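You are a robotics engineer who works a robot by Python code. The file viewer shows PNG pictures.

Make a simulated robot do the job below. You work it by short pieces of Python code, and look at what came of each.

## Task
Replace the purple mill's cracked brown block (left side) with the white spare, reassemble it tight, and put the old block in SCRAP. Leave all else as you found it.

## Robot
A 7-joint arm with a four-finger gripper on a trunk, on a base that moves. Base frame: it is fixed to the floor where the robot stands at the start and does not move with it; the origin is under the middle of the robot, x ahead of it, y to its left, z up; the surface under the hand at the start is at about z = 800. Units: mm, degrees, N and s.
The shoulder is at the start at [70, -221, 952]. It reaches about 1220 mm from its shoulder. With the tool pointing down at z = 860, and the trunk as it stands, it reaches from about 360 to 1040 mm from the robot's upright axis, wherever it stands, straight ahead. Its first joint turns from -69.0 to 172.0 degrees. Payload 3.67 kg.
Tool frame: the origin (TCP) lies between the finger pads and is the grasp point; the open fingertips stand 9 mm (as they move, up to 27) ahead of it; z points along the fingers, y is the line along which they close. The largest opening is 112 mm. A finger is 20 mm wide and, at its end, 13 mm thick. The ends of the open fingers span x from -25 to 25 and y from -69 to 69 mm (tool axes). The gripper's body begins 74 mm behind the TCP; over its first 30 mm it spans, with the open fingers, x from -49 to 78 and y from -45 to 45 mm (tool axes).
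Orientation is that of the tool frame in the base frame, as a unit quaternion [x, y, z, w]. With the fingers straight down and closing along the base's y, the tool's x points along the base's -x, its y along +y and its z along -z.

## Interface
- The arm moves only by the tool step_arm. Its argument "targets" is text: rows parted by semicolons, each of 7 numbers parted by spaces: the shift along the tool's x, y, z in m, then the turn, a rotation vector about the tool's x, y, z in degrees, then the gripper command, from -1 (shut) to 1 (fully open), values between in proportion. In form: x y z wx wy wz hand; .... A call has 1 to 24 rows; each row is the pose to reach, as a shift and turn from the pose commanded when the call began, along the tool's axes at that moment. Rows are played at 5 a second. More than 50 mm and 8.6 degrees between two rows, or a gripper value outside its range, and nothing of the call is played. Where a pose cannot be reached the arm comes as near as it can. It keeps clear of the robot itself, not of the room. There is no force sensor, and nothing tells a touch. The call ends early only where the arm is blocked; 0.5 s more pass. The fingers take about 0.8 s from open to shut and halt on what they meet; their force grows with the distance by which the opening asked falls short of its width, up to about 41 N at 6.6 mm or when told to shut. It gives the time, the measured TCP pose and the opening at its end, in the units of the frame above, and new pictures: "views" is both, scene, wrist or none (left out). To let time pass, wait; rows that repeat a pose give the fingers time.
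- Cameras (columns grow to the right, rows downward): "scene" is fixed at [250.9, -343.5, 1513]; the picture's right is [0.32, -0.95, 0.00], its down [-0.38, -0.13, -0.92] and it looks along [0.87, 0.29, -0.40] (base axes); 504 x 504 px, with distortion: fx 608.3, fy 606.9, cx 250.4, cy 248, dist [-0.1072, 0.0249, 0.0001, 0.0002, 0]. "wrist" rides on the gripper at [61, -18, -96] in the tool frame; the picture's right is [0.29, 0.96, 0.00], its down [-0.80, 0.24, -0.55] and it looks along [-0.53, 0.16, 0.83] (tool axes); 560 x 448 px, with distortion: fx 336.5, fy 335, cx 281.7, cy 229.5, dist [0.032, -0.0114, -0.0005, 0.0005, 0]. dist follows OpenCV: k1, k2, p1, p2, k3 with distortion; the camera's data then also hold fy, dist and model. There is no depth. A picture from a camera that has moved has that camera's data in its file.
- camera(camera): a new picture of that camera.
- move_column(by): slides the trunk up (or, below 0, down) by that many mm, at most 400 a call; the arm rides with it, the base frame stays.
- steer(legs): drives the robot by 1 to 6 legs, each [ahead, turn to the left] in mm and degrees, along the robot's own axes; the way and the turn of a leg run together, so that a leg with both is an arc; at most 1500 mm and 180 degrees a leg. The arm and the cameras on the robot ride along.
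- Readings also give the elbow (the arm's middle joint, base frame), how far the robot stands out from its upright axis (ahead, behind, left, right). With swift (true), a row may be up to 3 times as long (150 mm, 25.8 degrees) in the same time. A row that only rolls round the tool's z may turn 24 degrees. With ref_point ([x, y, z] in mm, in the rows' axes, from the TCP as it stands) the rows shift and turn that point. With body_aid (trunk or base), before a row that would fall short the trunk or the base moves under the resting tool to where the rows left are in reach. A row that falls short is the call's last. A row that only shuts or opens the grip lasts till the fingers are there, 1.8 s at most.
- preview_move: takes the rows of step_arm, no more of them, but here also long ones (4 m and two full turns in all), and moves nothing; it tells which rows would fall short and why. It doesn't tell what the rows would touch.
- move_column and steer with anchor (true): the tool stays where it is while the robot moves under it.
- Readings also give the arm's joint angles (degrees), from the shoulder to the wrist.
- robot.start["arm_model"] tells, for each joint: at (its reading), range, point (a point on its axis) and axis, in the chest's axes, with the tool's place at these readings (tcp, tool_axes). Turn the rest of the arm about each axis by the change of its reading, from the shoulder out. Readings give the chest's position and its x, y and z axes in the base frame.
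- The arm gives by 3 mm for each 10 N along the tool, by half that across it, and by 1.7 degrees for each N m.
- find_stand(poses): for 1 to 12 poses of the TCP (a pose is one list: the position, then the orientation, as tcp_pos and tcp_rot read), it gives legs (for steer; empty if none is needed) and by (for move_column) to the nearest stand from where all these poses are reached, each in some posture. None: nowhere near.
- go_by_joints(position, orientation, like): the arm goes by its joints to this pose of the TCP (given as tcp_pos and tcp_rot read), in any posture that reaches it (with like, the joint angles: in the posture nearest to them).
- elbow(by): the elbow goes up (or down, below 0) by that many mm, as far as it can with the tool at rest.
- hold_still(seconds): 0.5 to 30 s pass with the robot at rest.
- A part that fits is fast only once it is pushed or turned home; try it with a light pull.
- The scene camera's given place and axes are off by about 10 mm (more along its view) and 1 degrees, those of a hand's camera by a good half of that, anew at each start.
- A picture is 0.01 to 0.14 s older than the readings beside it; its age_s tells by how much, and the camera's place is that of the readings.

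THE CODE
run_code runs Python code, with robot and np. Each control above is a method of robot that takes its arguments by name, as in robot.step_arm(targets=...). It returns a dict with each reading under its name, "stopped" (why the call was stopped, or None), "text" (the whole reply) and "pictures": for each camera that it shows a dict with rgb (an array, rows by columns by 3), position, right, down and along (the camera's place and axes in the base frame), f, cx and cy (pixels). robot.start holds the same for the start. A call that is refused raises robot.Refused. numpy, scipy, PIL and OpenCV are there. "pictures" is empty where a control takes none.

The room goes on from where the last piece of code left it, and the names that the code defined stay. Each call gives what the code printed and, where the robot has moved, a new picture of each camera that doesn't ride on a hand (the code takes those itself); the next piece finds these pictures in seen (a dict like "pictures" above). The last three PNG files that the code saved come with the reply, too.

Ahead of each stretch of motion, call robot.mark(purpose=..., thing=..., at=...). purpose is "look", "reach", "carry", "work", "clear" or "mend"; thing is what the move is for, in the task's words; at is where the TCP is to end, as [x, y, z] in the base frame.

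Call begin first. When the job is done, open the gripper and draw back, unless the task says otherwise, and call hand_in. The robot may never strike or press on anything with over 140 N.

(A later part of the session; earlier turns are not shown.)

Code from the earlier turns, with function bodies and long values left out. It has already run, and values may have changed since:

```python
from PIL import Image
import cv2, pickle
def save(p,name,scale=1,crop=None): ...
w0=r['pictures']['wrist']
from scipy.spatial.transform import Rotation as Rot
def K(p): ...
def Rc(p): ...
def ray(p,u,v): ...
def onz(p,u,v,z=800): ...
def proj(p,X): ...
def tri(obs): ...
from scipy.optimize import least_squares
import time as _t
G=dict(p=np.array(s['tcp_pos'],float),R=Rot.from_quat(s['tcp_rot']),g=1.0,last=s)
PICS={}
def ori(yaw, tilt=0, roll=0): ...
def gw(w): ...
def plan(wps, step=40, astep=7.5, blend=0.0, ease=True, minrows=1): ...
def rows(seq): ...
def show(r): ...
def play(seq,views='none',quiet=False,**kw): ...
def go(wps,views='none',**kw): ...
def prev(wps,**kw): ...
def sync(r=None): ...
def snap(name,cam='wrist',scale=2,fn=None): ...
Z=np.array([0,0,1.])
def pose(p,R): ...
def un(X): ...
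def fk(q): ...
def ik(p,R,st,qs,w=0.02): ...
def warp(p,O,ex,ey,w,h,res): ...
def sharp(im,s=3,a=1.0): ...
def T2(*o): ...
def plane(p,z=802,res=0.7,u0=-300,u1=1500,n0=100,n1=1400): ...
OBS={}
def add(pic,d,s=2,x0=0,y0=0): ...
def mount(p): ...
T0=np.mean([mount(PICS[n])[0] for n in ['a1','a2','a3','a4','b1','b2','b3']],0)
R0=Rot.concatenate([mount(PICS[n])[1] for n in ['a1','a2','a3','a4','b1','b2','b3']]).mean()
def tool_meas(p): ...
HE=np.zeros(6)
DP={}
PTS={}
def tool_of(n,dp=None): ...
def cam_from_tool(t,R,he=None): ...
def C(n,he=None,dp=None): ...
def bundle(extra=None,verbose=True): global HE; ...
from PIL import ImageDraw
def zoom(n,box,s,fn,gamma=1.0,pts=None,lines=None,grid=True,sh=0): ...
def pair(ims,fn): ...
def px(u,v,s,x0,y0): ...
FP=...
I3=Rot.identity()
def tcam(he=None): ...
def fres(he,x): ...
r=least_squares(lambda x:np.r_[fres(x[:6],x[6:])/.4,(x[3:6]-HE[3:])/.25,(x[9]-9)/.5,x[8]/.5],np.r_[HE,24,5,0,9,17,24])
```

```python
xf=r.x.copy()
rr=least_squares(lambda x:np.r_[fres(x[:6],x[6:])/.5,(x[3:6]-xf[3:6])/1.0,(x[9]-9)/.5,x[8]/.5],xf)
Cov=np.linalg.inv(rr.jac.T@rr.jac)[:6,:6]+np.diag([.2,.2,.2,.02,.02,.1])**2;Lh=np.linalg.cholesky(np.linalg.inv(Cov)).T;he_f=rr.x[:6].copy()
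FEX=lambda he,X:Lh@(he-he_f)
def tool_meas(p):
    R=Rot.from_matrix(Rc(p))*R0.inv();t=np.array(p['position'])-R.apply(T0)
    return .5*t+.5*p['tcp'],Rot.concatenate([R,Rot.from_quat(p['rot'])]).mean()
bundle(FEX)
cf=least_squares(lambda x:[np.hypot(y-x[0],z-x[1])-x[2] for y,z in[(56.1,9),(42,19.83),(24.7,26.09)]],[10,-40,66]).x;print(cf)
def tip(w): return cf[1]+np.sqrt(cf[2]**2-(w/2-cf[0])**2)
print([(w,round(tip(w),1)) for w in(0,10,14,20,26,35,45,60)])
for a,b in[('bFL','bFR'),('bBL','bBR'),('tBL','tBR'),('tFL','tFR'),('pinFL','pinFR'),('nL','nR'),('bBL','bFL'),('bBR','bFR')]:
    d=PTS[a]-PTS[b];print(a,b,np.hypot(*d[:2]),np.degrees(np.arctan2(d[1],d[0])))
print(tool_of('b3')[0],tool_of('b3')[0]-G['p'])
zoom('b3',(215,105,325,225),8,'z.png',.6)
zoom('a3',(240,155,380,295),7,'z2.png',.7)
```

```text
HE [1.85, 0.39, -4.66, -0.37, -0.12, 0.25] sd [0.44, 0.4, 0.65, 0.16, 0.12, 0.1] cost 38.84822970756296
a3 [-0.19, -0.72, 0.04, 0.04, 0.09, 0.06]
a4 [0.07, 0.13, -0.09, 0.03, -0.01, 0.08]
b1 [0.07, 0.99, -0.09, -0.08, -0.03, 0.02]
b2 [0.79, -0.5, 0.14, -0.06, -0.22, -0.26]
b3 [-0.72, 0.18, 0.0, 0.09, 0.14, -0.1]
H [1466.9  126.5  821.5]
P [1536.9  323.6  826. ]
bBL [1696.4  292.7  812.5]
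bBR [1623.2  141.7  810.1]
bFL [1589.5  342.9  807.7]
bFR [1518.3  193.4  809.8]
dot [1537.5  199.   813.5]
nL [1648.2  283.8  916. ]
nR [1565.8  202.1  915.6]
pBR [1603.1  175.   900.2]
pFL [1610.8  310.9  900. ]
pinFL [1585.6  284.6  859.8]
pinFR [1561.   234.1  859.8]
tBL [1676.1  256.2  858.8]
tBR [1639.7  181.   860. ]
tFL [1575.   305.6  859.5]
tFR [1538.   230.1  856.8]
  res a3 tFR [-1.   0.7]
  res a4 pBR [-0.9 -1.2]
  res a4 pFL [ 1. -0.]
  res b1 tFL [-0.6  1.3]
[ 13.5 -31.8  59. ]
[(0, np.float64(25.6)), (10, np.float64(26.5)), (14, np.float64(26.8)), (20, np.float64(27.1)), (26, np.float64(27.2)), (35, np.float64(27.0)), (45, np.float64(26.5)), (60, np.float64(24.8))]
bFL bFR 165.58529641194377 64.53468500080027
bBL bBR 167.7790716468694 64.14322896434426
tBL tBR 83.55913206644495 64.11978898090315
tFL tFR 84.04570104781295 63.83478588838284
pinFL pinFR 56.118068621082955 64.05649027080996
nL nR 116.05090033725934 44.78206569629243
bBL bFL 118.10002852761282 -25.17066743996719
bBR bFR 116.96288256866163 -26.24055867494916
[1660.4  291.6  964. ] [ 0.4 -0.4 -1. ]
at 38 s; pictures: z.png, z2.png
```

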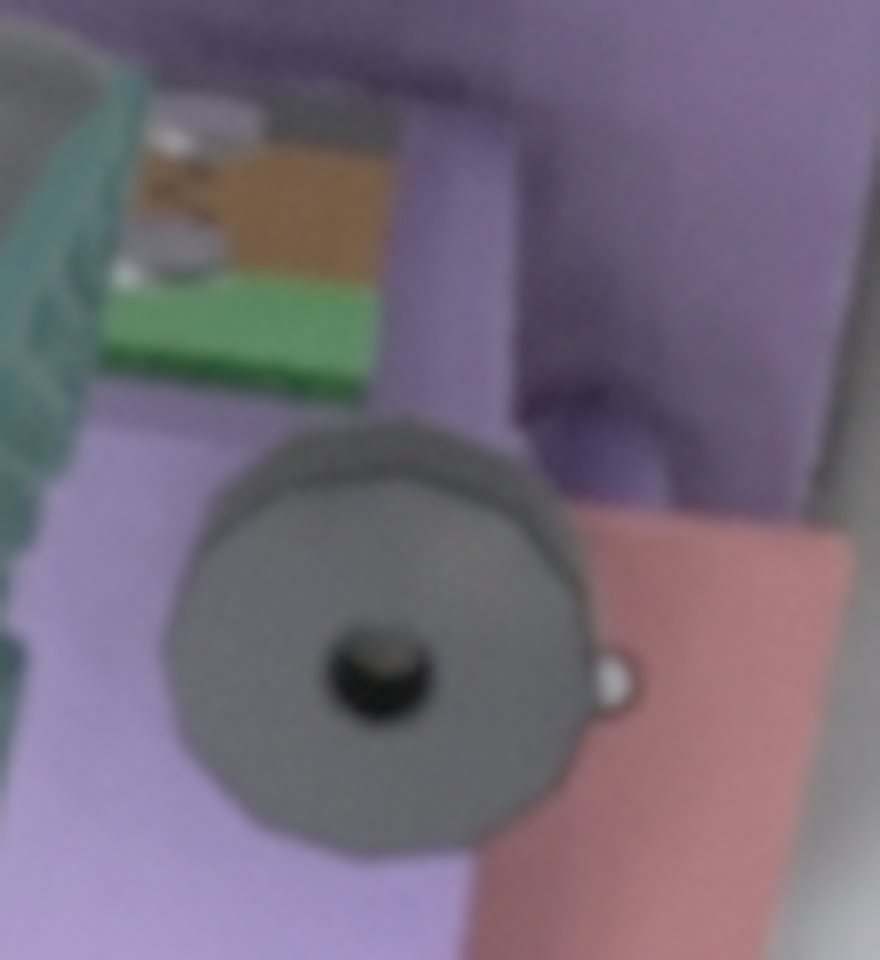

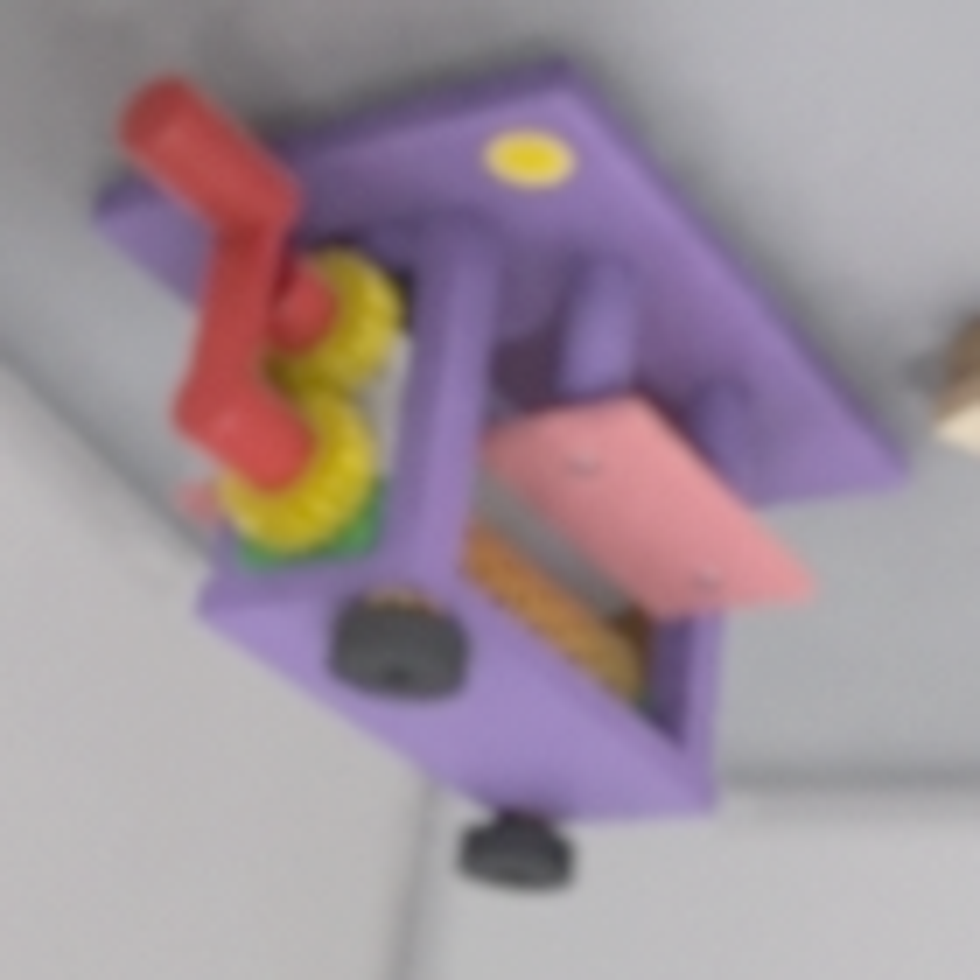

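```python
MA=64.1;MC=(PTS['nL']+PTS['nR'])/2*[1,1,0]
ea=np.array([np.cos(np.radians(MA)),np.sin(np.radians(MA)),0]);eb=np.array([ea[1],-ea[0],0])
def M(a,b,z): return MC+a*ea+b*eb+z*Z
def Mi(X): X=np.array(X)-MC;return np.array([X@ea,X@eb,X[2]])
for k in PTS: print(k,Mi(PTS[k]))
def circ(c,r,e1=np.array([1.,0,0]),e2=np.array([0,1.,0]),n=48): t=np.linspace(0,2*np.pi,n+1)[:,None];return np.array(c)+r*(np.cos(t)*e1+np.sin(t)*e2)
def over(n,curves,fn=None,s=6,pad=12,gamma=.6,box=None,sh=0):
    c=C(n) if PICS[n]['rgb'].shape[0]==448 else PICS[n];L=[proj(c,q) for q in curves];A=np.vstack(L)
    if box is None: box=(int(A[:,0].min()-pad),int(A[:,1].min()-pad),int(A[:,0].max()+pad),int(A[:,1].max()+pad))
    return zoom(n,box,s,fn,gamma,lines=L,sh=sh)
nL=PTS['nL'];nR=PTS['nR']
pair([over(n,[circ(c,13),circ(c,3.2),circ(c-11*Z,13)]) for n,c in[('b3',nL),('b2',nL),('b1',nR),('a3',nR)]],'z.png')
```

```text
H [-166.   -75.2  821.5]
P [ 42.  -98.3 826. ]
bBL [ 83.8  58.7 812.5]
bBR [-84.   58.8 810.1]
bFL [ 82.3 -59.4 807.7]
bFR [-83.3 -58.2 809.8]
dot [-69.9 -43.3 813.5]
nL [ 54.8  19.2 916. ]
nR [-54.8 -19.2 915.6]
pBR [-62.8  26.1 900.2]
pFL [ 62.8 -26.3 900. ]
pinFL [ 28.1 -37.5 859.8]
pinFR [-28.  -37.5 859.8]
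tBL [ 42.1  56.4 858.8]
tBR [-41.5  56.4 860. ]
tFL [ 42.4 -56.1 859.5]
tFR [-41.7 -56.5 856.8]
at 38 s; pictures: z.png
```

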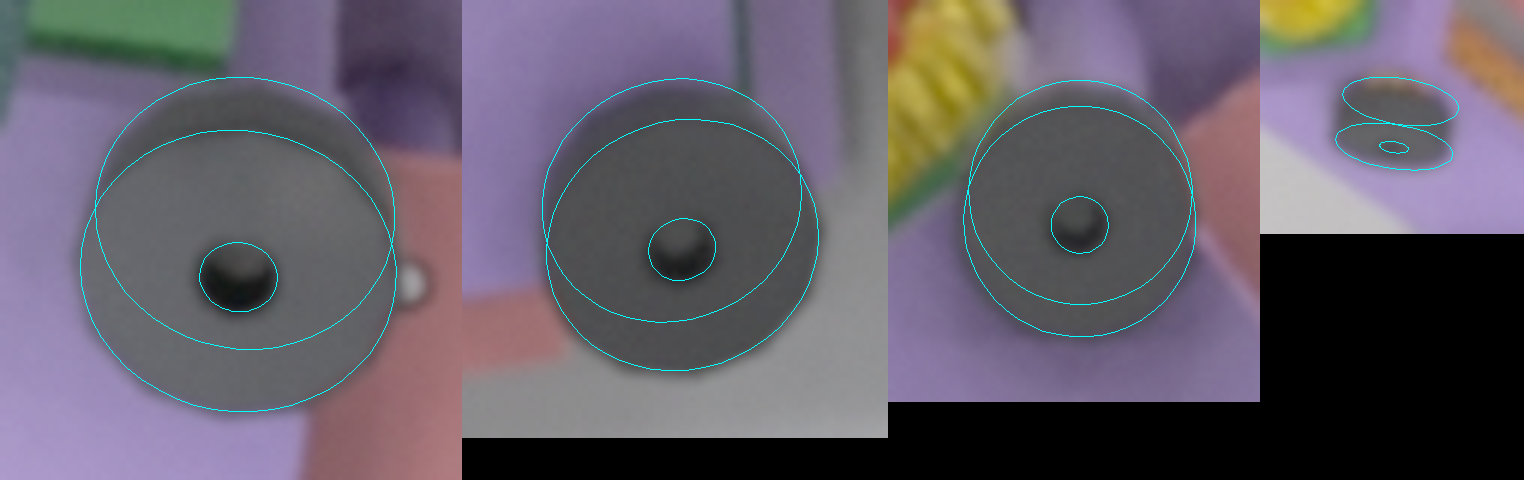

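```python
def grip(g,views='none',n=1): return play([(G['p'],G['R'],g)]*n,views)
def roll(deg,step=22,dz=0.,quiet=False):
    # deg>0: counter-clockwise seen from above
    n=int(np.ceil(abs(deg)/step));v=np.ones(n+1 if n>2 else n)
    if n>2: v[0]=.5;v[-1]=.5
    a=np.cumsum(v)/v.sum()
    t='; '.join('0 0 %.5f 0 0 %.3f %.4f'%(-dz*x/1000,-deg*x,G['g']) for x in a)
    r=robot.step_arm(targets=t,views='none');G['last']=r
    G['p']=G['p']+G['R'].apply([0,0,-dz]);G['R']=G['R']*Rot.from_euler('z',-deg,degrees=True)
    if r['stopped']: print('STOPPED',r['text'])
    if not quiet: show(r)
    return r
robot.mark(purpose='reach',thing="the mill's left nut",at=[1648,284,933.5])
r=go([((nL[0],nL[1],950),ori(-145),gw(42)),((nL[0],nL[1],933.5),ori(-150),gw(40))],step=20,blend=.5)
p=snap('c1',scale=0)
over('c1',[circ(nL,13.3),circ(nL,3.2)],'z.png',s=4,box=(170,120,400,330))
t,R=tool_of('c1');print(t,R.inv().apply(nL-t))
```

```text
t 39.7 tcp [1649.2, 283.5, 933.8] cmd [1648.2  283.8  933.5] dR [ 0.1 -0.1 -0. ] w 40.3 stop None
   q [112.8, 7.5, -34.4, 46.6, 30.3, -72.1, 153.6] elb [1183.0, 237.3, 1274.4]
[1648.9  283.4  933.1] [-0.4 -0.7 17.1]
at 40 s; pictures: scene, z.png
```

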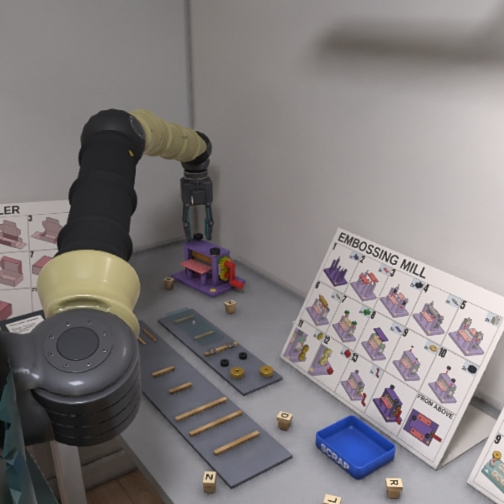

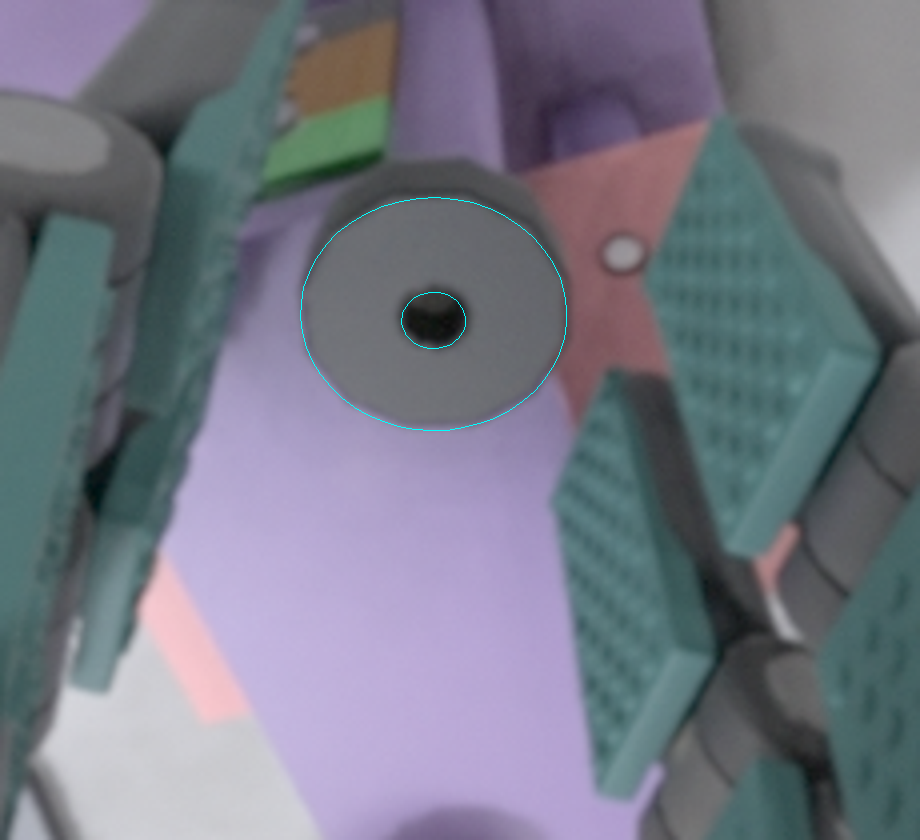

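```python
def chk(n,fn='z.png',s=2,extra=[]):
    c=C(n);im=zoom(n,(0,0,560,448),s,fn,.8,pts=proj(c,[v for k,v in PTS.items() if (v-c['position'])@c['along']>30]),lines=[proj(c,q) for q in extra]);return im
robot.mark(purpose='work',thing="the mill's left nut",at=[1648,284,934])
grip(-1);snap('c2',scale=0)
roll(44,step=15);snap('c3',scale=0)
chk('c2','z1.png');chk('c3','z2.png')
```

```text
t 40.2 tcp [1649.2, 283.8, 934.0] cmd [1648.2  283.8  933.5] dR [ 0.1 -0.2  0.1] w 24.4 stop None
   q [112.7, 7.5, -34.4, 46.5, 30.3, -72.2, 153.7] elb [1186.1, 236.8, 1274.4]
t 41.5 tcp [1648.2, 283.9, 934.6] cmd [1648.2  283.8  933.5] dR [-0.  -0.2 -0.3] w 24.4 stop None
   q [114.4, 9.9, -27.3, 46.7, 21.8, -70.6, 112.6] elb [1189.7, 216.2, 1285.4]
at 41 s; pictures: scene, z1.png, z2.png
```

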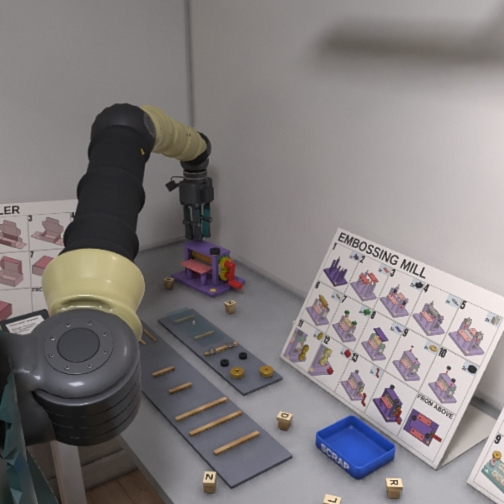

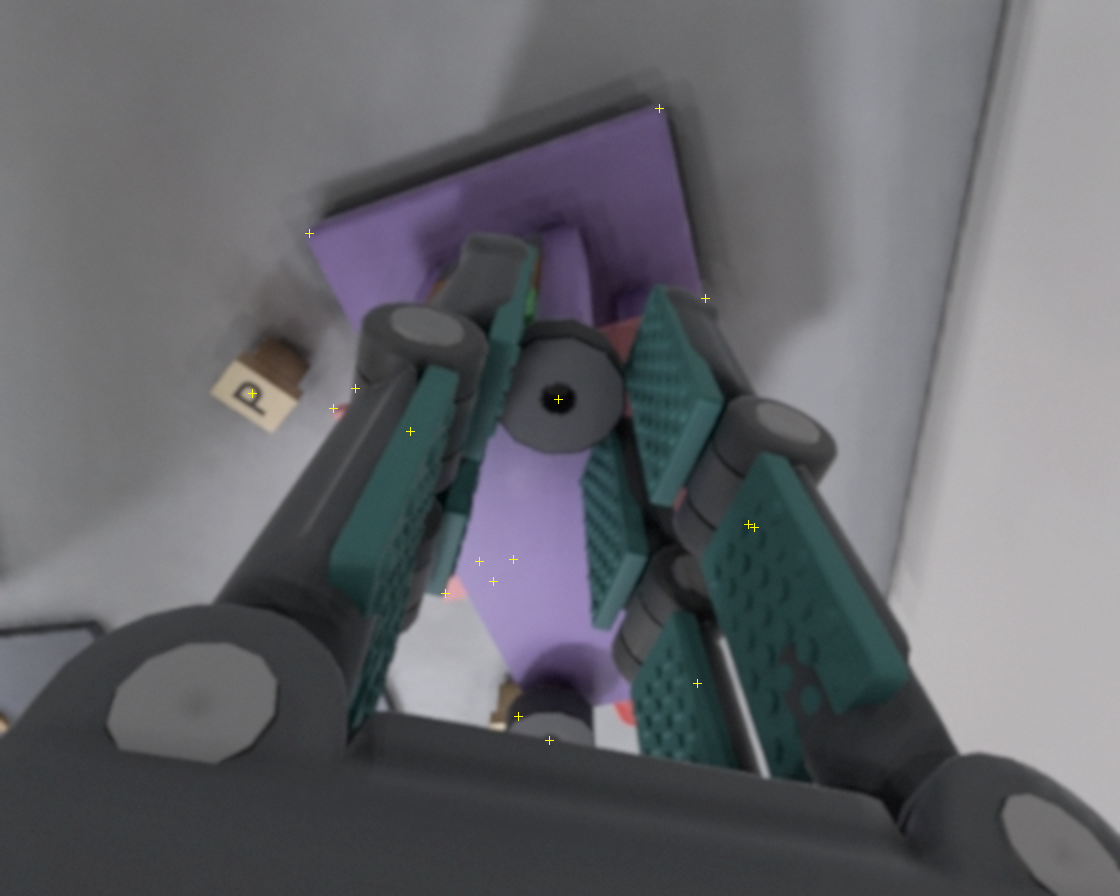

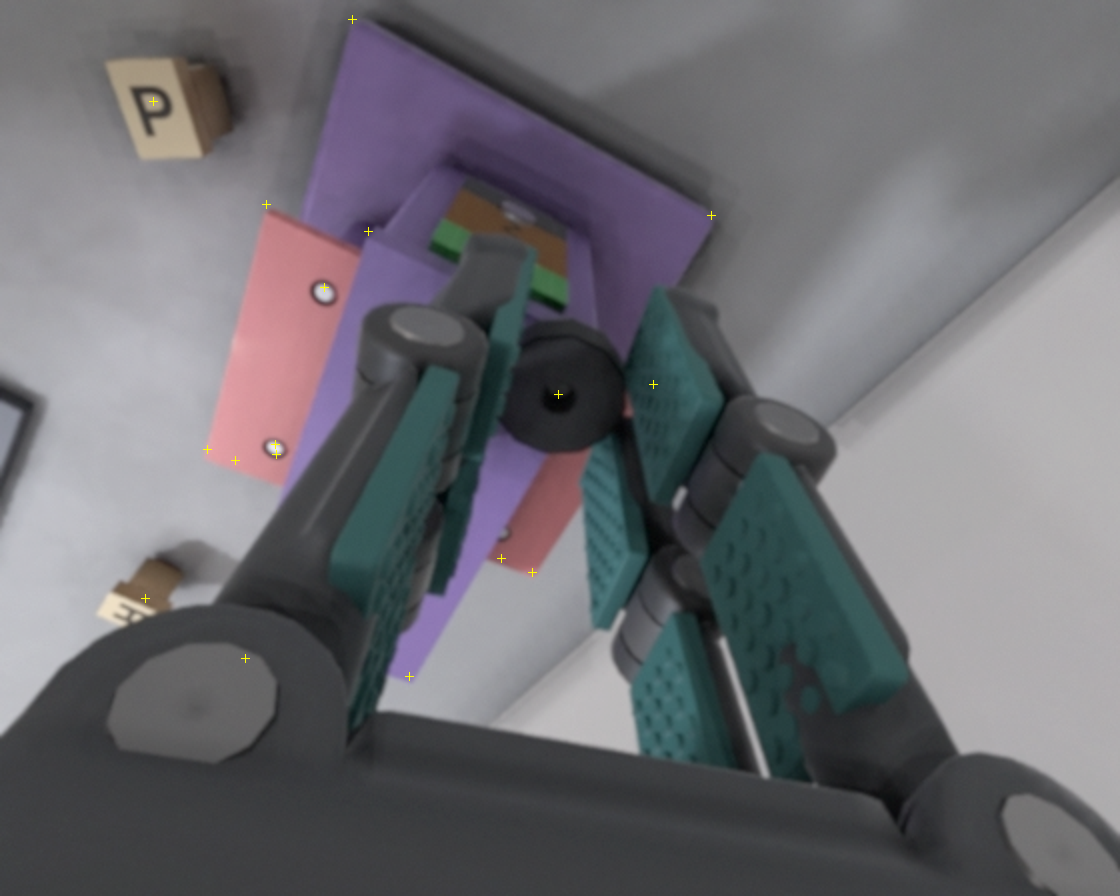

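```python
try: r=roll(268,dz=1.5)
except robot.Refused as e:
    print('refused',e);r=roll(268)
snap('c4',scale=0);chk('c4','z1.png');print(tool_of('c4')[0]);print(r['text'])
```

```text
t 44.6 tcp [1648.3, 282.7, 934.1] cmd [1648.2  283.8  935. ] dR [ 0.   0.1 -0.2] w 24.1 stop None
   q [116.3, 28.1, 17.8, 47.2, -30.0, -71.6, -134.4] elb [1224.2, 87.3, 1278.8]
[1648.7  283.2  934. ]
time: 44.6
tcp_pos: [1648.3, 282.7, 934.1]
tcp_rot: [0.988, -0.155, 0.001, 0.0]
gripper_width: 24.1
joint angles: [116.3, 28.1, 17.8, 47.2, -30.0, -71.6, -134.4]
elbow: [1224.2, 87.3, 1278.8]
joints allow a turn about the tool's z of: [330.0, -40.0]
trunk travel left (down, up): [-552.0, 288.0]
robot x, y, heading: [552.3, 171.0, 35.1]
stands out: [1037.0, 280.0, 300.0, 596.0]
chest position: [553.7, 170.1, 1102.9]
chest axes: [[0.8185, 0.5745, -0.0005], [-0.5745, 0.8185, 0.001], [0.0009, -0.0005, 1.0]]
at 45 s; pictures: scene, z1.png
```

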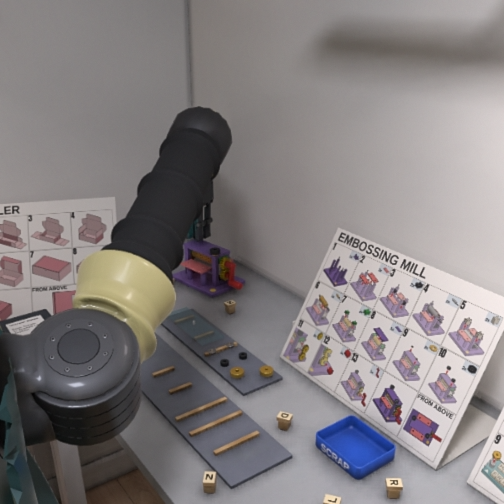

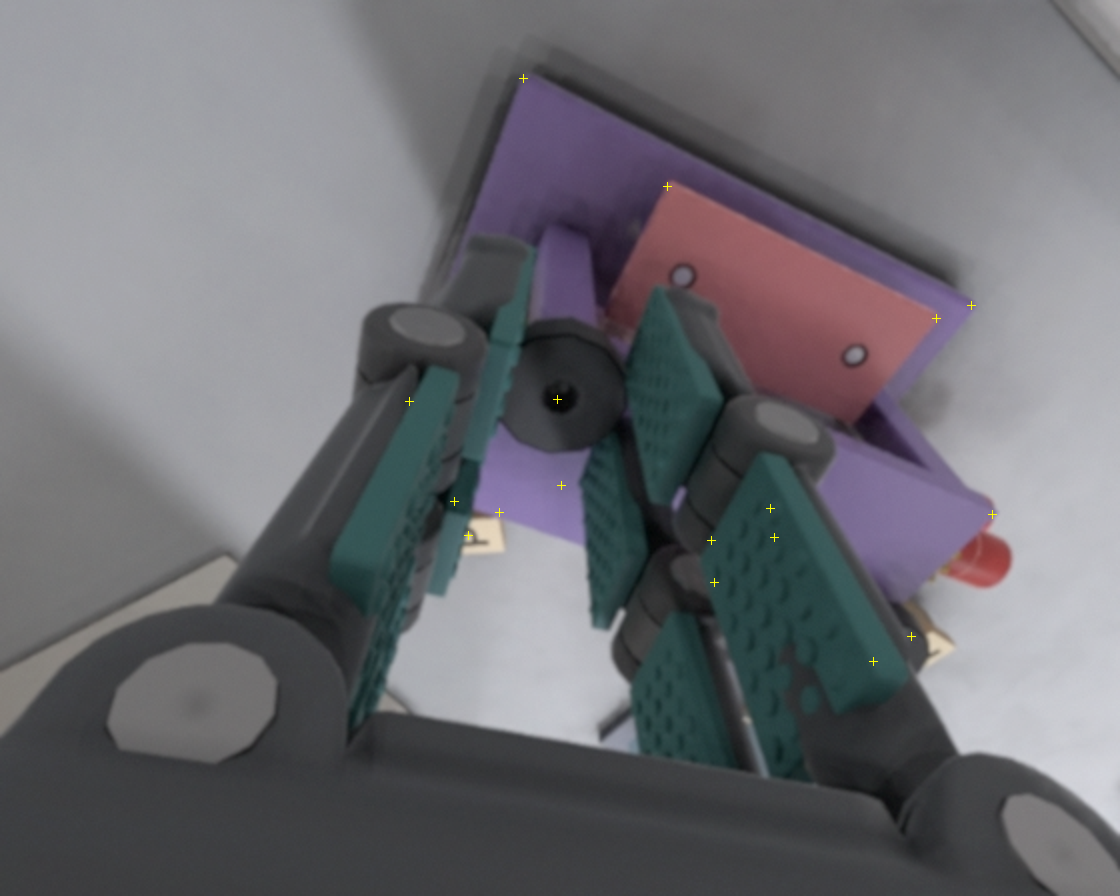

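```python
def rollrows(deg,dz,g0,g1,step=23,pre=None):
    n=int(np.ceil(abs(deg)/step));v=np.ones(n+1);v[0]=.5;v[-1]=.5;a=np.cumsum(v)/v.sum()
    R_=[] if pre is None else ['0 0 0 0 0 0 %.4f'%pre]
    R_+=['0 0 %.5f 0 0 %.3f %.4f'%(-dz*x/1000,-deg*x,g0+(g1-g0)*x) for x in a]
    r=robot.step_arm(targets='; '.join(R_),views='none');G['last']=r
    G['p']=G['p']+G['R'].apply([0,0,-dz]);G['R']=G['R']*Rot.from_euler('z',-deg,degrees=True);G['g']=g1
    if r['stopped']: print('STOPPED',r['text'])
    show(r);return r
robot.mark(purpose='work',thing="the mill's left nut",at=[1648,284,937])
rollrows(-317,-0.5,gw(36),gw(36),pre=gw(36));snap('c5',scale=0)
rollrows(340,3.0,-1,-1,pre=-1);snap('c6',scale=0)
print(tool_of('c5')[0],tool_of('c6')[0])
B=(220,130,360,260)
pair([zoom(n,B,3,None,.5) for n in('c2','c4','c5','c6')],'z.png')
chk('c6','z1.png')
```

```text
t 48.5 tcp [1647.5, 284.4, 933.5] cmd [1648.2  283.8  934.5] dR [-0.1 -0.   0. ] w 36.1 stop None
   q [112.7, 6.9, -35.4, 47.0, 31.3, -72.1, 158.2] elb [1185.5, 239.1, 1273.4]
t 52.5 tcp [1649.0, 284.1, 935.9] cmd [1648.2  283.8  937.5] dR [-0.2 -0.  -0.3] w 23.9 stop None
   q [115.7, 29.3, 21.3, 46.9, -33.6, -72.7, -156.4] elb [1228.1, 78.1, 1271.3]
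[1646.8  284.8  933.5] [1648.4  284.   935.6]
at 52 s; pictures: scene, z.png, z1.png
```

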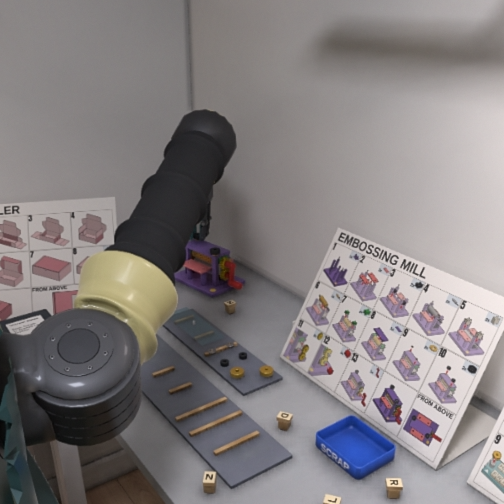

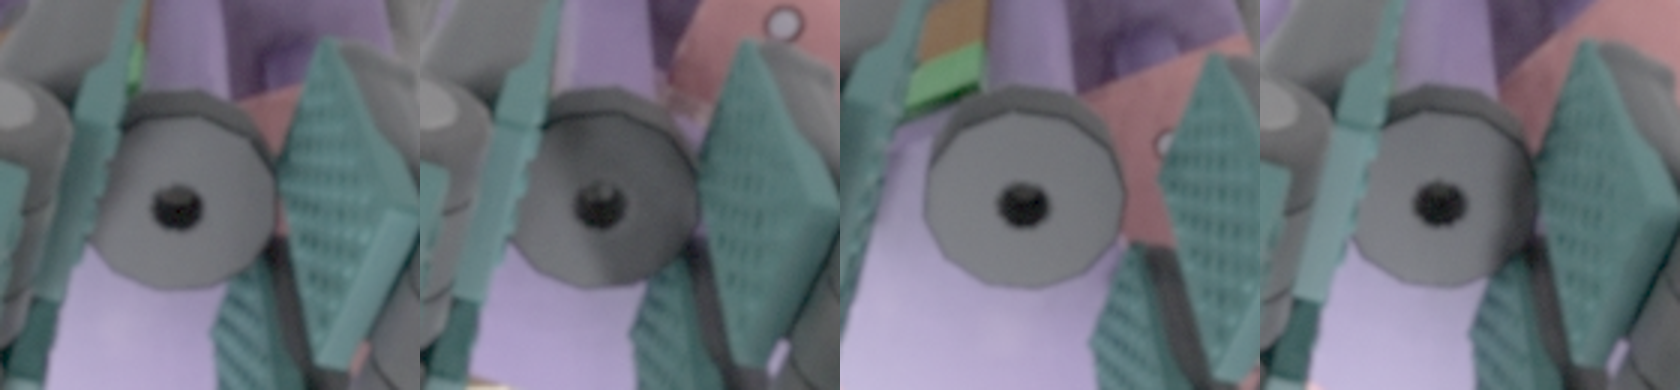

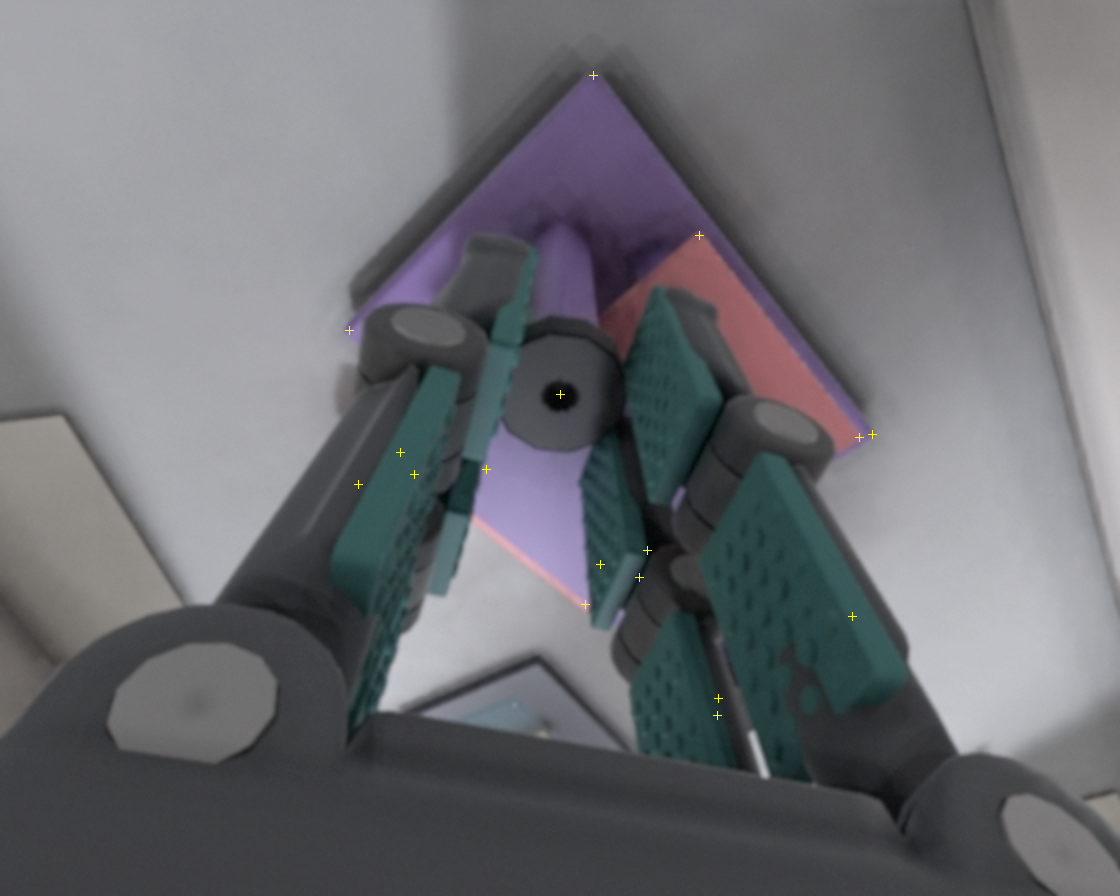

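```python
from scipy.ndimage import map_coordinates
PAR=dict(Ba=84,Bb=59,z0=801,z1=812,Ta=42,Tb0=18,Tb1=56.4,Tz0=856,Tz1=860,La=62.8,Lb=26.2,Lz0=894,Lz1=900,Pa0=47,Pa1=62,Pb0=12,Pb1=26,ox=MC[0],oy=MC[1],ang=MA)
def boxes(P,plate=True):
    B={'base':((-P['Ba'],-P['Bb'],P['z0']),(P['Ba'],P['Bb'],P['z1'])),
       'tB':((-P['Ta'],P['Tb0'],P['Tz0']),(P['Ta'],P['Tb1'],P['Tz1'])),'tF':((-P['Ta'],-P['Tb1'],P['Tz0']),(P['Ta'],-P['Tb0'],P['Tz1']))}
    if plate: B['plate']=((-P['La'],-P['Lb'],P['Lz0']),(P['La'],P['Lb'],P['Lz1']))
    for sa in(-1,1):
        for sb in(-1,1):
            A=sorted([sa*P['Pa0'],sa*P['Pa1']]);Bb=sorted([sb*P['Pb0'],sb*P['Pb1']])
            B['post%d%d'%(sa,sb)]=((A[0],Bb[0],P['z1']),(A[1],Bb[1],P['Lz0']))
    return {k:np.array(v,float) for k,v in B.items()}
def frame(P):
    a=np.radians(P['ang']);return np.array([P['ox'],P['oy'],0]),np.array([[np.cos(a),np.sin(a),0],[np.sin(a),-np.cos(a),0],[0,0,1]])
def hit(o,X,box):
    d=X-o;d=np.where(np.abs(d)<1e-9,1e-9,d);t0=(box[0]-o)/d;t1=(box[1]-o)/d
    lo=np.minimum(t0,t1).max(1);hi=np.maximum(t0,t1).min(1);return (lo<hi)&(lo<1)&(hi>0)
bodym=np.zeros((448,560),'uint8');cv2.fillPoly(bodym,[np.array([(0,355),(30,318),(90,295),(150,310),(178,345),(440,392),(470,368),(520,372),(560,395),(560,448),(0,448)])],1)
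EDG=[(ax,i,j) for ax in range(3) for i in(0,1) for j in(0,1)]
def chroma(rgb):
    f=np.asarray(rgb).astype('float32')+6;l=np.log(f);return np.dstack([l[...,0]-l[...,1],l[...,2]-l[...,1]])
def ept(box,ax,i,j,t):
    X=np.zeros((len(t),3));o=[k for k in range(3) if k!=ax];X[:,ax]=box[0,ax]+t*(box[1,ax]-box[0,ax]);X[:,o[0]]=box[i,o[0]];X[:,o[1]]=box[j,o[1]];return X
def hmask(n,Xw,held=None):
    t,R=tool_of(n);w=PICS[n]['w']/2;Xt=R.inv().apply(Xw-t);o=T0+HE[:3];bad=np.zeros(len(Xw),bool)
    bs=[]
    for sg in(-1,1):
        y=sorted([sg*(w-1.5),sg*(w+16)]);bs.append(np.array([(-27,y[0],tip(2*w)-42),(27,y[1],tip(2*w)+1.5)]))
        y=sorted([sg*(min(w,14)-1 if w<30 else w-18),sg*max(w+24,42)]);bs.append(np.array([(-28,y[0],-90),(28,y[1],tip(2*w)-32)]))
    if held is not None: bs.append(np.array(held,float))
    for b in bs: bad|=hit(o,Xt,b)
    return bad
def match(n,P,rng=3.,plate=True,occ=[],held=None):
    c=C(n);O,Fm=frame(P);B=boxes(P,plate);om=Fm@(c['position']-O);ch=chroma(PICS[n]['rgb']);lin=np.asarray(PICS[n]['rgb']).astype('float32');out=[]
    for k,b in B.items():
        for ax,i,j in EDG:
            o=[q for q in range(3) if q!=ax]
            vis=[(om[o[0]]>b[1,o[0]]) if i else (om[o[0]]<b[0,o[0]]),(om[o[1]]>b[1,o[1]]) if j else (om[o[1]]<b[0,o[1]])]
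            if vis[0]==vis[1]: continue
            L=b[1,ax]-b[0,ax]
            if L<13: continue
            t=np.arange(3,L-2,3.)/L;X=ept(b,ax,i,j,t);Xw=O+X@Fm;ok=(Xw-c['position'])@c['along']>40
            for k2,b2 in list(B.items())+[('o',np.array(q,float)) for q in occ]:
                if k2!=k: ok&=~hit(om,X+(om-X)/np.linalg.norm(om-X,axis=1)[:,None]*.5,b2+np.array([[-1.5],[1.5]])*(0 if (k.startswith('post') and k2 in('base','plate')) else 1))
            ok&=~hmask(n,Xw,held)
            if ok.sum()<2: continue
            t=t[ok];Xw=Xw[ok];uv=proj(c,Xw);tg=proj(c,Xw+Fm[ax]*.5)-uv;tg/=np.linalg.norm(tg,axis=1)[:,None];nr=np.c_[-tg[:,1],tg[:,0]]
            ok=(uv[:,0]>8)&(uv[:,0]<551)&(uv[:,1]>8)&(uv[:,1]<439);ok[ok]&=bodym[uv[ok,1].astype(int),uv[ok,0].astype(int)]==0
            ss=np.arange(-rng-2.5,rng+2.51,.25)
            for q in np.where(ok)[0]:
                S=uv[q][None,None]+ss[:,None,None]*nr[q]+np.array([-1.5,0,1.5])[None,:,None]*tg[q]
                pr=np.stack([map_coordinates(lin[...,m],[S[...,1],S[...,0]],order=1,mode='nearest').mean(1) for m in range(3)],1)
                cc=np.c_[pr[:,0]-pr[:,1],pr[:,2]-pr[:,1]]
                g=np.linalg.norm(cc[8:]-cc[:-8],axis=1);sg=ss[4:-4];m=np.abs(sg)<=rng;im=np.argmax(g*m)
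                if g[im]<9 or abs(sg[im])>=rng: continue
                lo=max(im-6,0);hi=min(im+7,len(g));wv=np.clip(g[lo:hi]-.5*g[im],0,None);s_=(wv*sg[lo:hi]).sum()/wv.sum()
                out.append((k,ax,i,j,t[q],uv[q]+s_*nr[q],nr[q]))
    return out
def pack(ms):
    d={}
    for m in ms: d.setdefault(m[:4],[]).append(m[4:])
    return {k:(np.array([a[0] for a in v]),np.array([a[1] for a in v]),np.array([a[2] for a in v])) for k,v in d.items()}
def eres(c,pk,P,B=None):
    if not pk: return np.zeros(0)
    O,Fm=frame(P);B=B or boxes(P)
    X=np.vstack([ept(B[k[0]],*k[1:],v[0]) for k,v in pk.items()]);uv=np.vstack([v[1] for v in pk.values()]);nr=np.vstack([v[2] for v in pk.values()])
    return ((proj(c,O+X@Fm)-uv)*nr).sum(1)
OCC_FULL=[((40,5,900),(70,34,919)),((-70,-34,900),(-40,-5,919)),((-135,-20,812),(-62,20,895)),((-66,-17,812),(66,17,894))]
INFO={n:dict(plate=True,occ=OCC_FULL) for n in['b1','b2','b3','c1','c2','c3','c4','c5','c6']}
def wire(P,plate=True,keys=None):
    O,Fm=frame(P);return [O+ept(b,*e,np.linspace(0,1,5))@Fm for k,b in boxes(P,plate).items() if keys is None or k in keys for e in EDG]
def fitall(pics,keys,rng=3.):
    global HE
    PK={n:pack(match(n,PAR,rng,**INFO[n])) for n in pics};p0=np.array([PAR[k] for k in keys],float)
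    def f(x):
        he=x[:6];P=dict(PAR);P.update(zip(keys,x[6:6+len(keys)]));B=boxes(P);dp=x[6+len(keys):].reshape(-1,6)
        r=[FEX(he,None),he[3:]/.6,(x[6:6+len(keys)]-p0)/3,(dp[:,:3]/.6).ravel(),(dp[:,3:]/.2).ravel()]
        for n,d in zip(pics,dp):
            e=eres(C(n,he,d),PK[n],P,B)/.5;r.append(np.sign(e)*np.sqrt(np.log1p(e**2))*.7)
        return np.concatenate(r)
    r=least_squares(f,np.r_[HE,p0,np.concatenate([DP.get(n,np.zeros(6)) for n in pics])],max_nfev=15);x=r.x
    HE=x[:6].copy();PAR.update(zip(keys,x[6:6+len(keys)]))
    for n,d in zip(pics,x[6+len(keys):].reshape(-1,6)): DP[n]=d.copy()
    return PK
pics=list(INFO);t0=_t.time()
for it,rg in enumerate((4.,3.,2.)): PK=fitall(pics,list(PAR),rg)
print(_t.time()-t0,np.round(HE,2).tolist(),{k:round(float(v),2) for k,v in PAR.items()})
for n in pics:
    e=eres(C(n),PK[n],PAR);print(n,len(e),round(float(np.median(np.abs(e))),2),np.round(DP[n],2).tolist(),tool_of(n)[0],tool_of(n)[0]-PICS[n]['cmd'][0])
for n,fn in(('b1','z1.png'),('c3','z2.png')):
    zoom(n,(100,0,420,300),3,fn,.8,pts=np.vstack([v[1] for v in PK[n].values()]),lines=[proj(C(n),q) for q in wire(PAR)])
```

```text
25.53968119621277 [1.88, 0.56, -4.91, -0.26, -0.13, 0.17] {'Ba': 85.28, 'Bb': 60.11, 'z0': 808.26, 'z1': 809.56, 'Ta': 42.23, 'Tb0': 18.05, 'Tb1': 57.18, 'Tz0': 855.03, 'Tz1': 858.61, 'La': 63.09, 'Lb': 27.28, 'Lz0': 893.63, 'Lz1': 899.81, 'Pa0': 48.37, 'Pa1': 61.64, 'Pb0': 11.98, 'Pb1': 25.7, 'ox': 1606.96, 'oy': 242.43, 'ang': 64.16}
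b1 252 0.06 [-0.36, 0.15, -0.27, 0.06, -0.05, 0.07] [1559.4  200.1 1039.5] [-0.6  0.1 -0.5]
b2 223 0.07 [0.6, -0.53, 0.27, -0.07, -0.08, 0.03] [1622.1  272.8  994.9] [ 0.1  0.8 -0.1]
b3 141 0.19 [-0.36, 0.37, 0.19, 0.11, 0.06, 0.16] [1660.8  291.8  964.2] [ 0.8 -0.2 -0.8]
c1 75 0.21 [-0.04, -0.03, -0.1, 0.03, 0.0, -0.11] [1648.9  283.3  933. ] [ 0.7 -0.5 -0.5]
c2 67 0.17 [0.1, 0.08, -0.09, -0.01, -0.06, -0.1] [1648.7  283.7  933.4] [ 0.5 -0.1 -0.1]
c3 94 0.13 [-0.1, 0.8, -0.45, 0.03, 0.06, -0.0] [1648.6  284.   933.6] [0.4 0.2 0.1]
c4 167 0.11 [-0.44, 0.14, 0.2, 0.13, -0.05, -0.03] [1648.2  283.4  934.2] [ 0.1 -0.4 -0.8]
c5 73 0.17 [0.6, -0.81, 0.0, -0.12, -0.13, 0.0] [1647.4  284.   933.5] [-0.8  0.2 -1. ]
c6 116 0.12 [0.02, -0.18, 0.23, -0.01, 0.09, 0.02] [1648.4  283.8  935.8] [ 0.2 -0.  -1.7]
at 52 s; pictures: z1.png, z2.png
```

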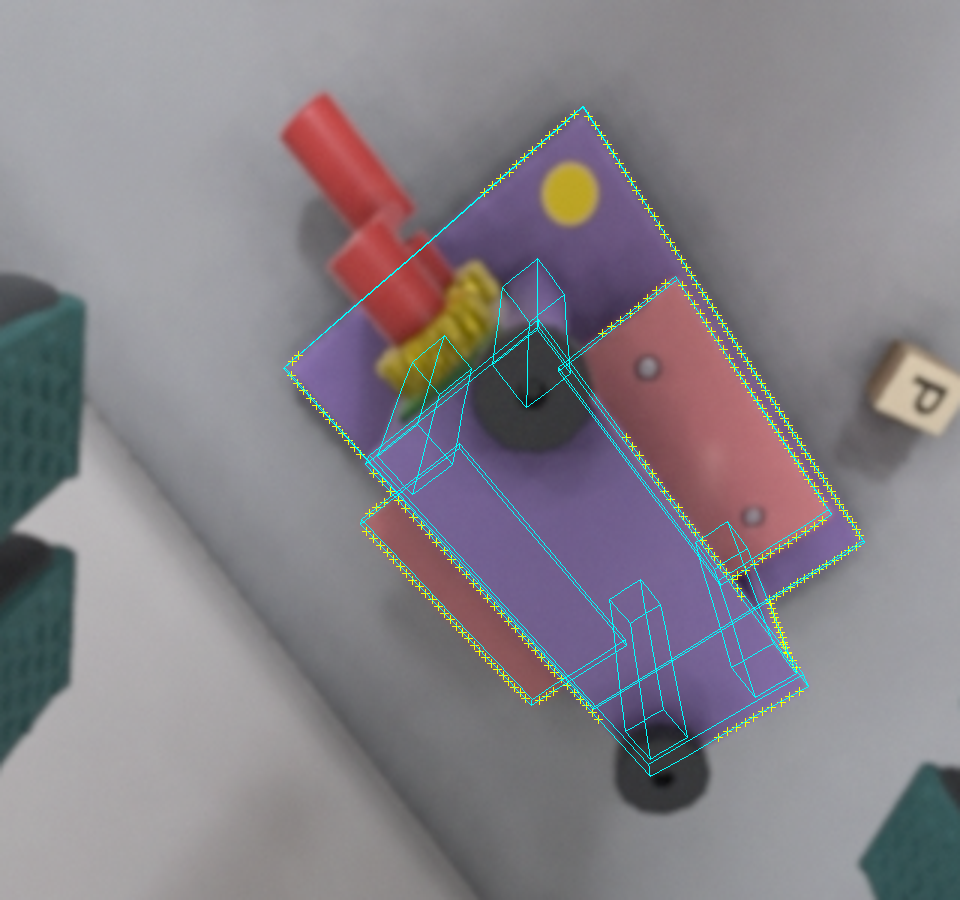

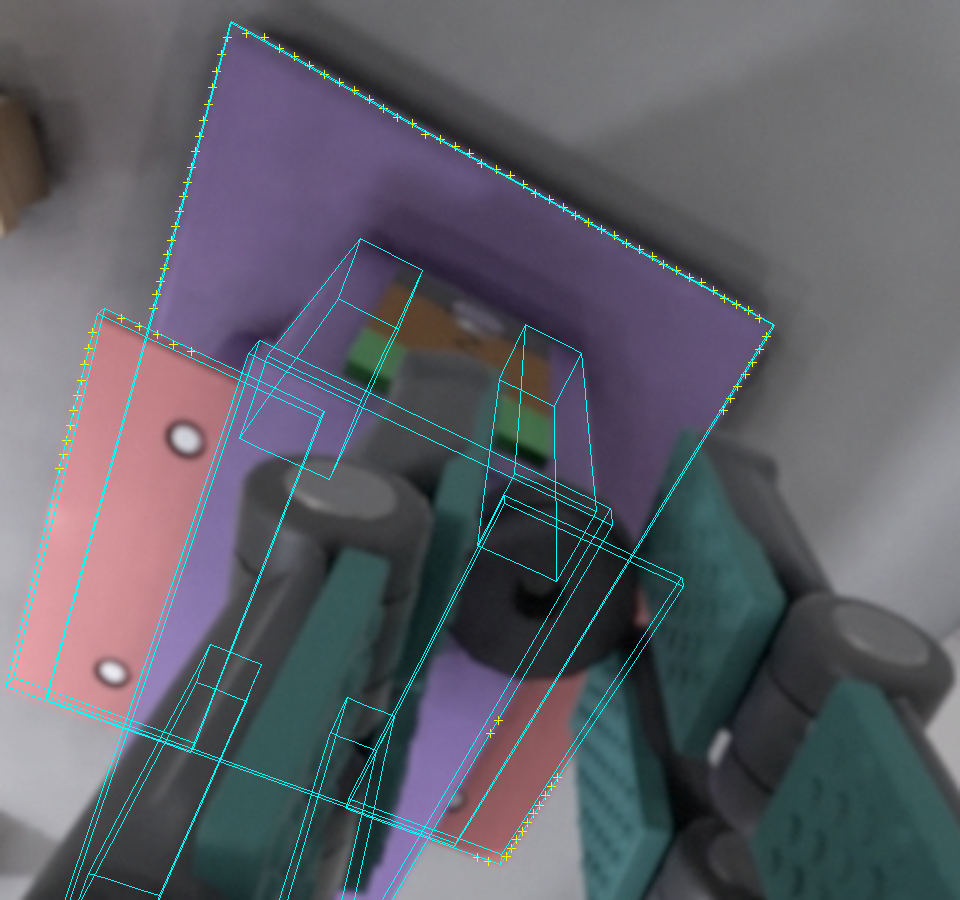

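```python
STATE=dict(plate=True,occ=OCC_FULL)
def loc(n,held=None,quiet=False,**kw):
    inf=dict(STATE);inf.update(kw);inf['held']=held;INFO[n]=inf;B=boxes(PAR)
    for rg in(4.,2.5,1.5):
        pk=pack(match(n,PAR,rg,**inf))
        def f(d):
            e=eres(C(n,HE,d),pk,PAR,B)/.5;return np.r_[d[:3]/.6,d[3:]/.2,np.sign(e)*np.sqrt(np.log1p(e**2))*.7]
        r=least_squares(f,DP.get(n,np.zeros(6)));DP[n]=r.x
    e=eres(C(n),pk,PAR,B);t,R=tool_of(n);sd=np.sqrt(np.diag(np.linalg.inv(r.jac.T@r.jac)))
    if not quiet: print(n,'pts',len(e),'med',round(float(np.median(np.abs(e))),2) if len(e) else None,'tcp',t,'mill',Mi(t),'err',t-PICS[n]['cmd'][0],'rot',(R*Rot.from_quat(PICS[n]['cmd'][1]).inv()).as_rotvec(degrees=True),'sd',sd[:3])
    return t,R
MC,Fm=frame(PAR);ea,eb=Fm[0],Fm[1];MA=PAR['ang']
go([(G['p']+3*Z,)]);snap('c7',scale=0);loc('c7');loc('c6')
pair([zoom(n,B,4,None,.5) for n in('c6','c7')],'z.png')
```

```text
t 53.0 tcp [1649.0, 284.1, 935.9] cmd [1648.2  283.8  940.5] dR [-0.2  0.1 -0.2] w 23.9 stop None
   q [115.9, 29.3, 21.1, 47.2, -33.5, -72.6, -156.2] elb [1227.4, 75.7, 1276.0]
c7 pts 117 med 0.13 tcp [1648.4  283.7  935.9] mill [ 55.2  19.3 935.9] err [ 0.2 -0.1 -4.6] rot [-0.1  0.1  0.2] sd [0.2 0.2 0.3]
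c6 pts 116 med 0.1 tcp [1648.4  283.8  935.8] mill [ 55.3  19.3 935.8] err [ 0.2 -0.  -1.7] rot [-0.2  0.1  0.3] sd [0.2 0.2 0.3]
at 53 s; pictures: scene, z.png
```

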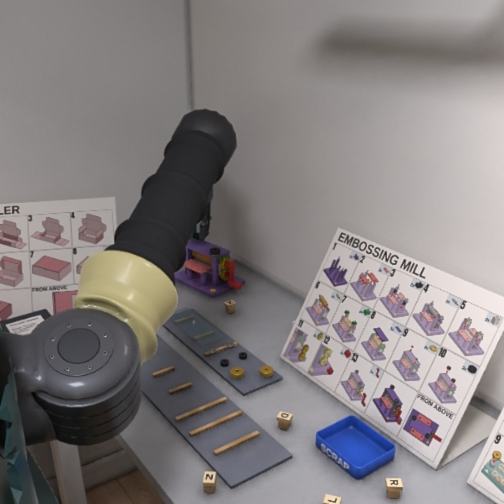

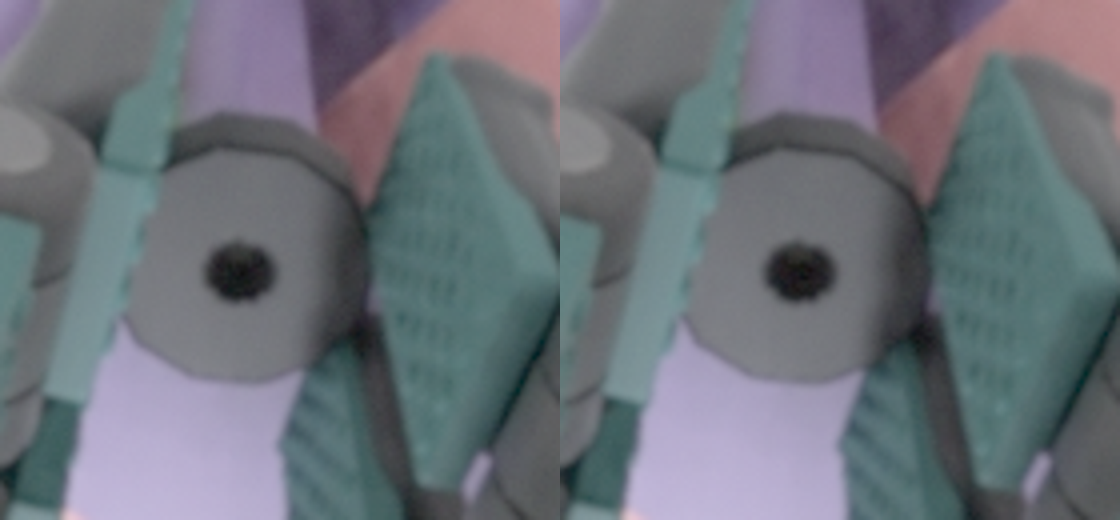

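```python
def stroke(zg,deg=340,dz=4.5,name=None):
    # let go (dropping the bias first), wind back, grip, unscrew
    d=zg-G['p'][2];n=int(np.ceil(abs(deg)/23));v=np.ones(n+1);v[0]=.5;v[-1]=.5;a=np.cumsum(v)/v.sum()
    t=['0 0 %.5f 0 0 0 %.4f'%(-d/1000,gw(36))]+['0 0 %.5f 0 0 %.3f %.4f'%(-d/1000,deg*x,gw(36)) for x in a]
    r=robot.step_arm(targets='; '.join(t),views='none');G['last']=r
    G['p']=G['p']+G['R'].apply([0,0,-d]);G['R']=G['R']*Rot.from_euler('z',deg,degrees=True);G['g']=gw(36)
    if r['stopped']: print(r['text']);return
    snap(name+'a',scale=0)
    rollrows(deg,dz,-1,-1,pre=-1);snap(name+'b',scale=0);loc(name+'a');loc(name+'b')
stroke(936.5,name='c8')
pair([zoom(n,B,4,None,.5) for n in('c7','c8a','c8b')],'z.png')
```

```text
t 61.1 tcp [1648.3, 284.2, 938.0] cmd [1648.2  283.8  941. ] dR [-0.1 -0.  -0.4] w 25.1 stop None
   q [115.8, 29.2, 21.1, 46.8, -33.4, -72.9, -156.6] elb [1228.5, 75.1, 1272.6]
c8a pts 75 med 0.17 tcp [1648.3  284.   935.9] mill [ 55.4  19.  935.9] err [ 0.1  0.2 -0.6] rot [ 0.1  0.1 -0.2] sd [0.3 0.3 0.4]
c8b pts 116 med 0.14 tcp [1648.4  283.7  937.5] mill [ 55.2  19.4 937.5] err [ 0.2 -0.2 -3.5] rot [-0.1  0.1  0.3] sd [0.2 0.2 0.3]
at 61 s; pictures: scene, z.png
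```

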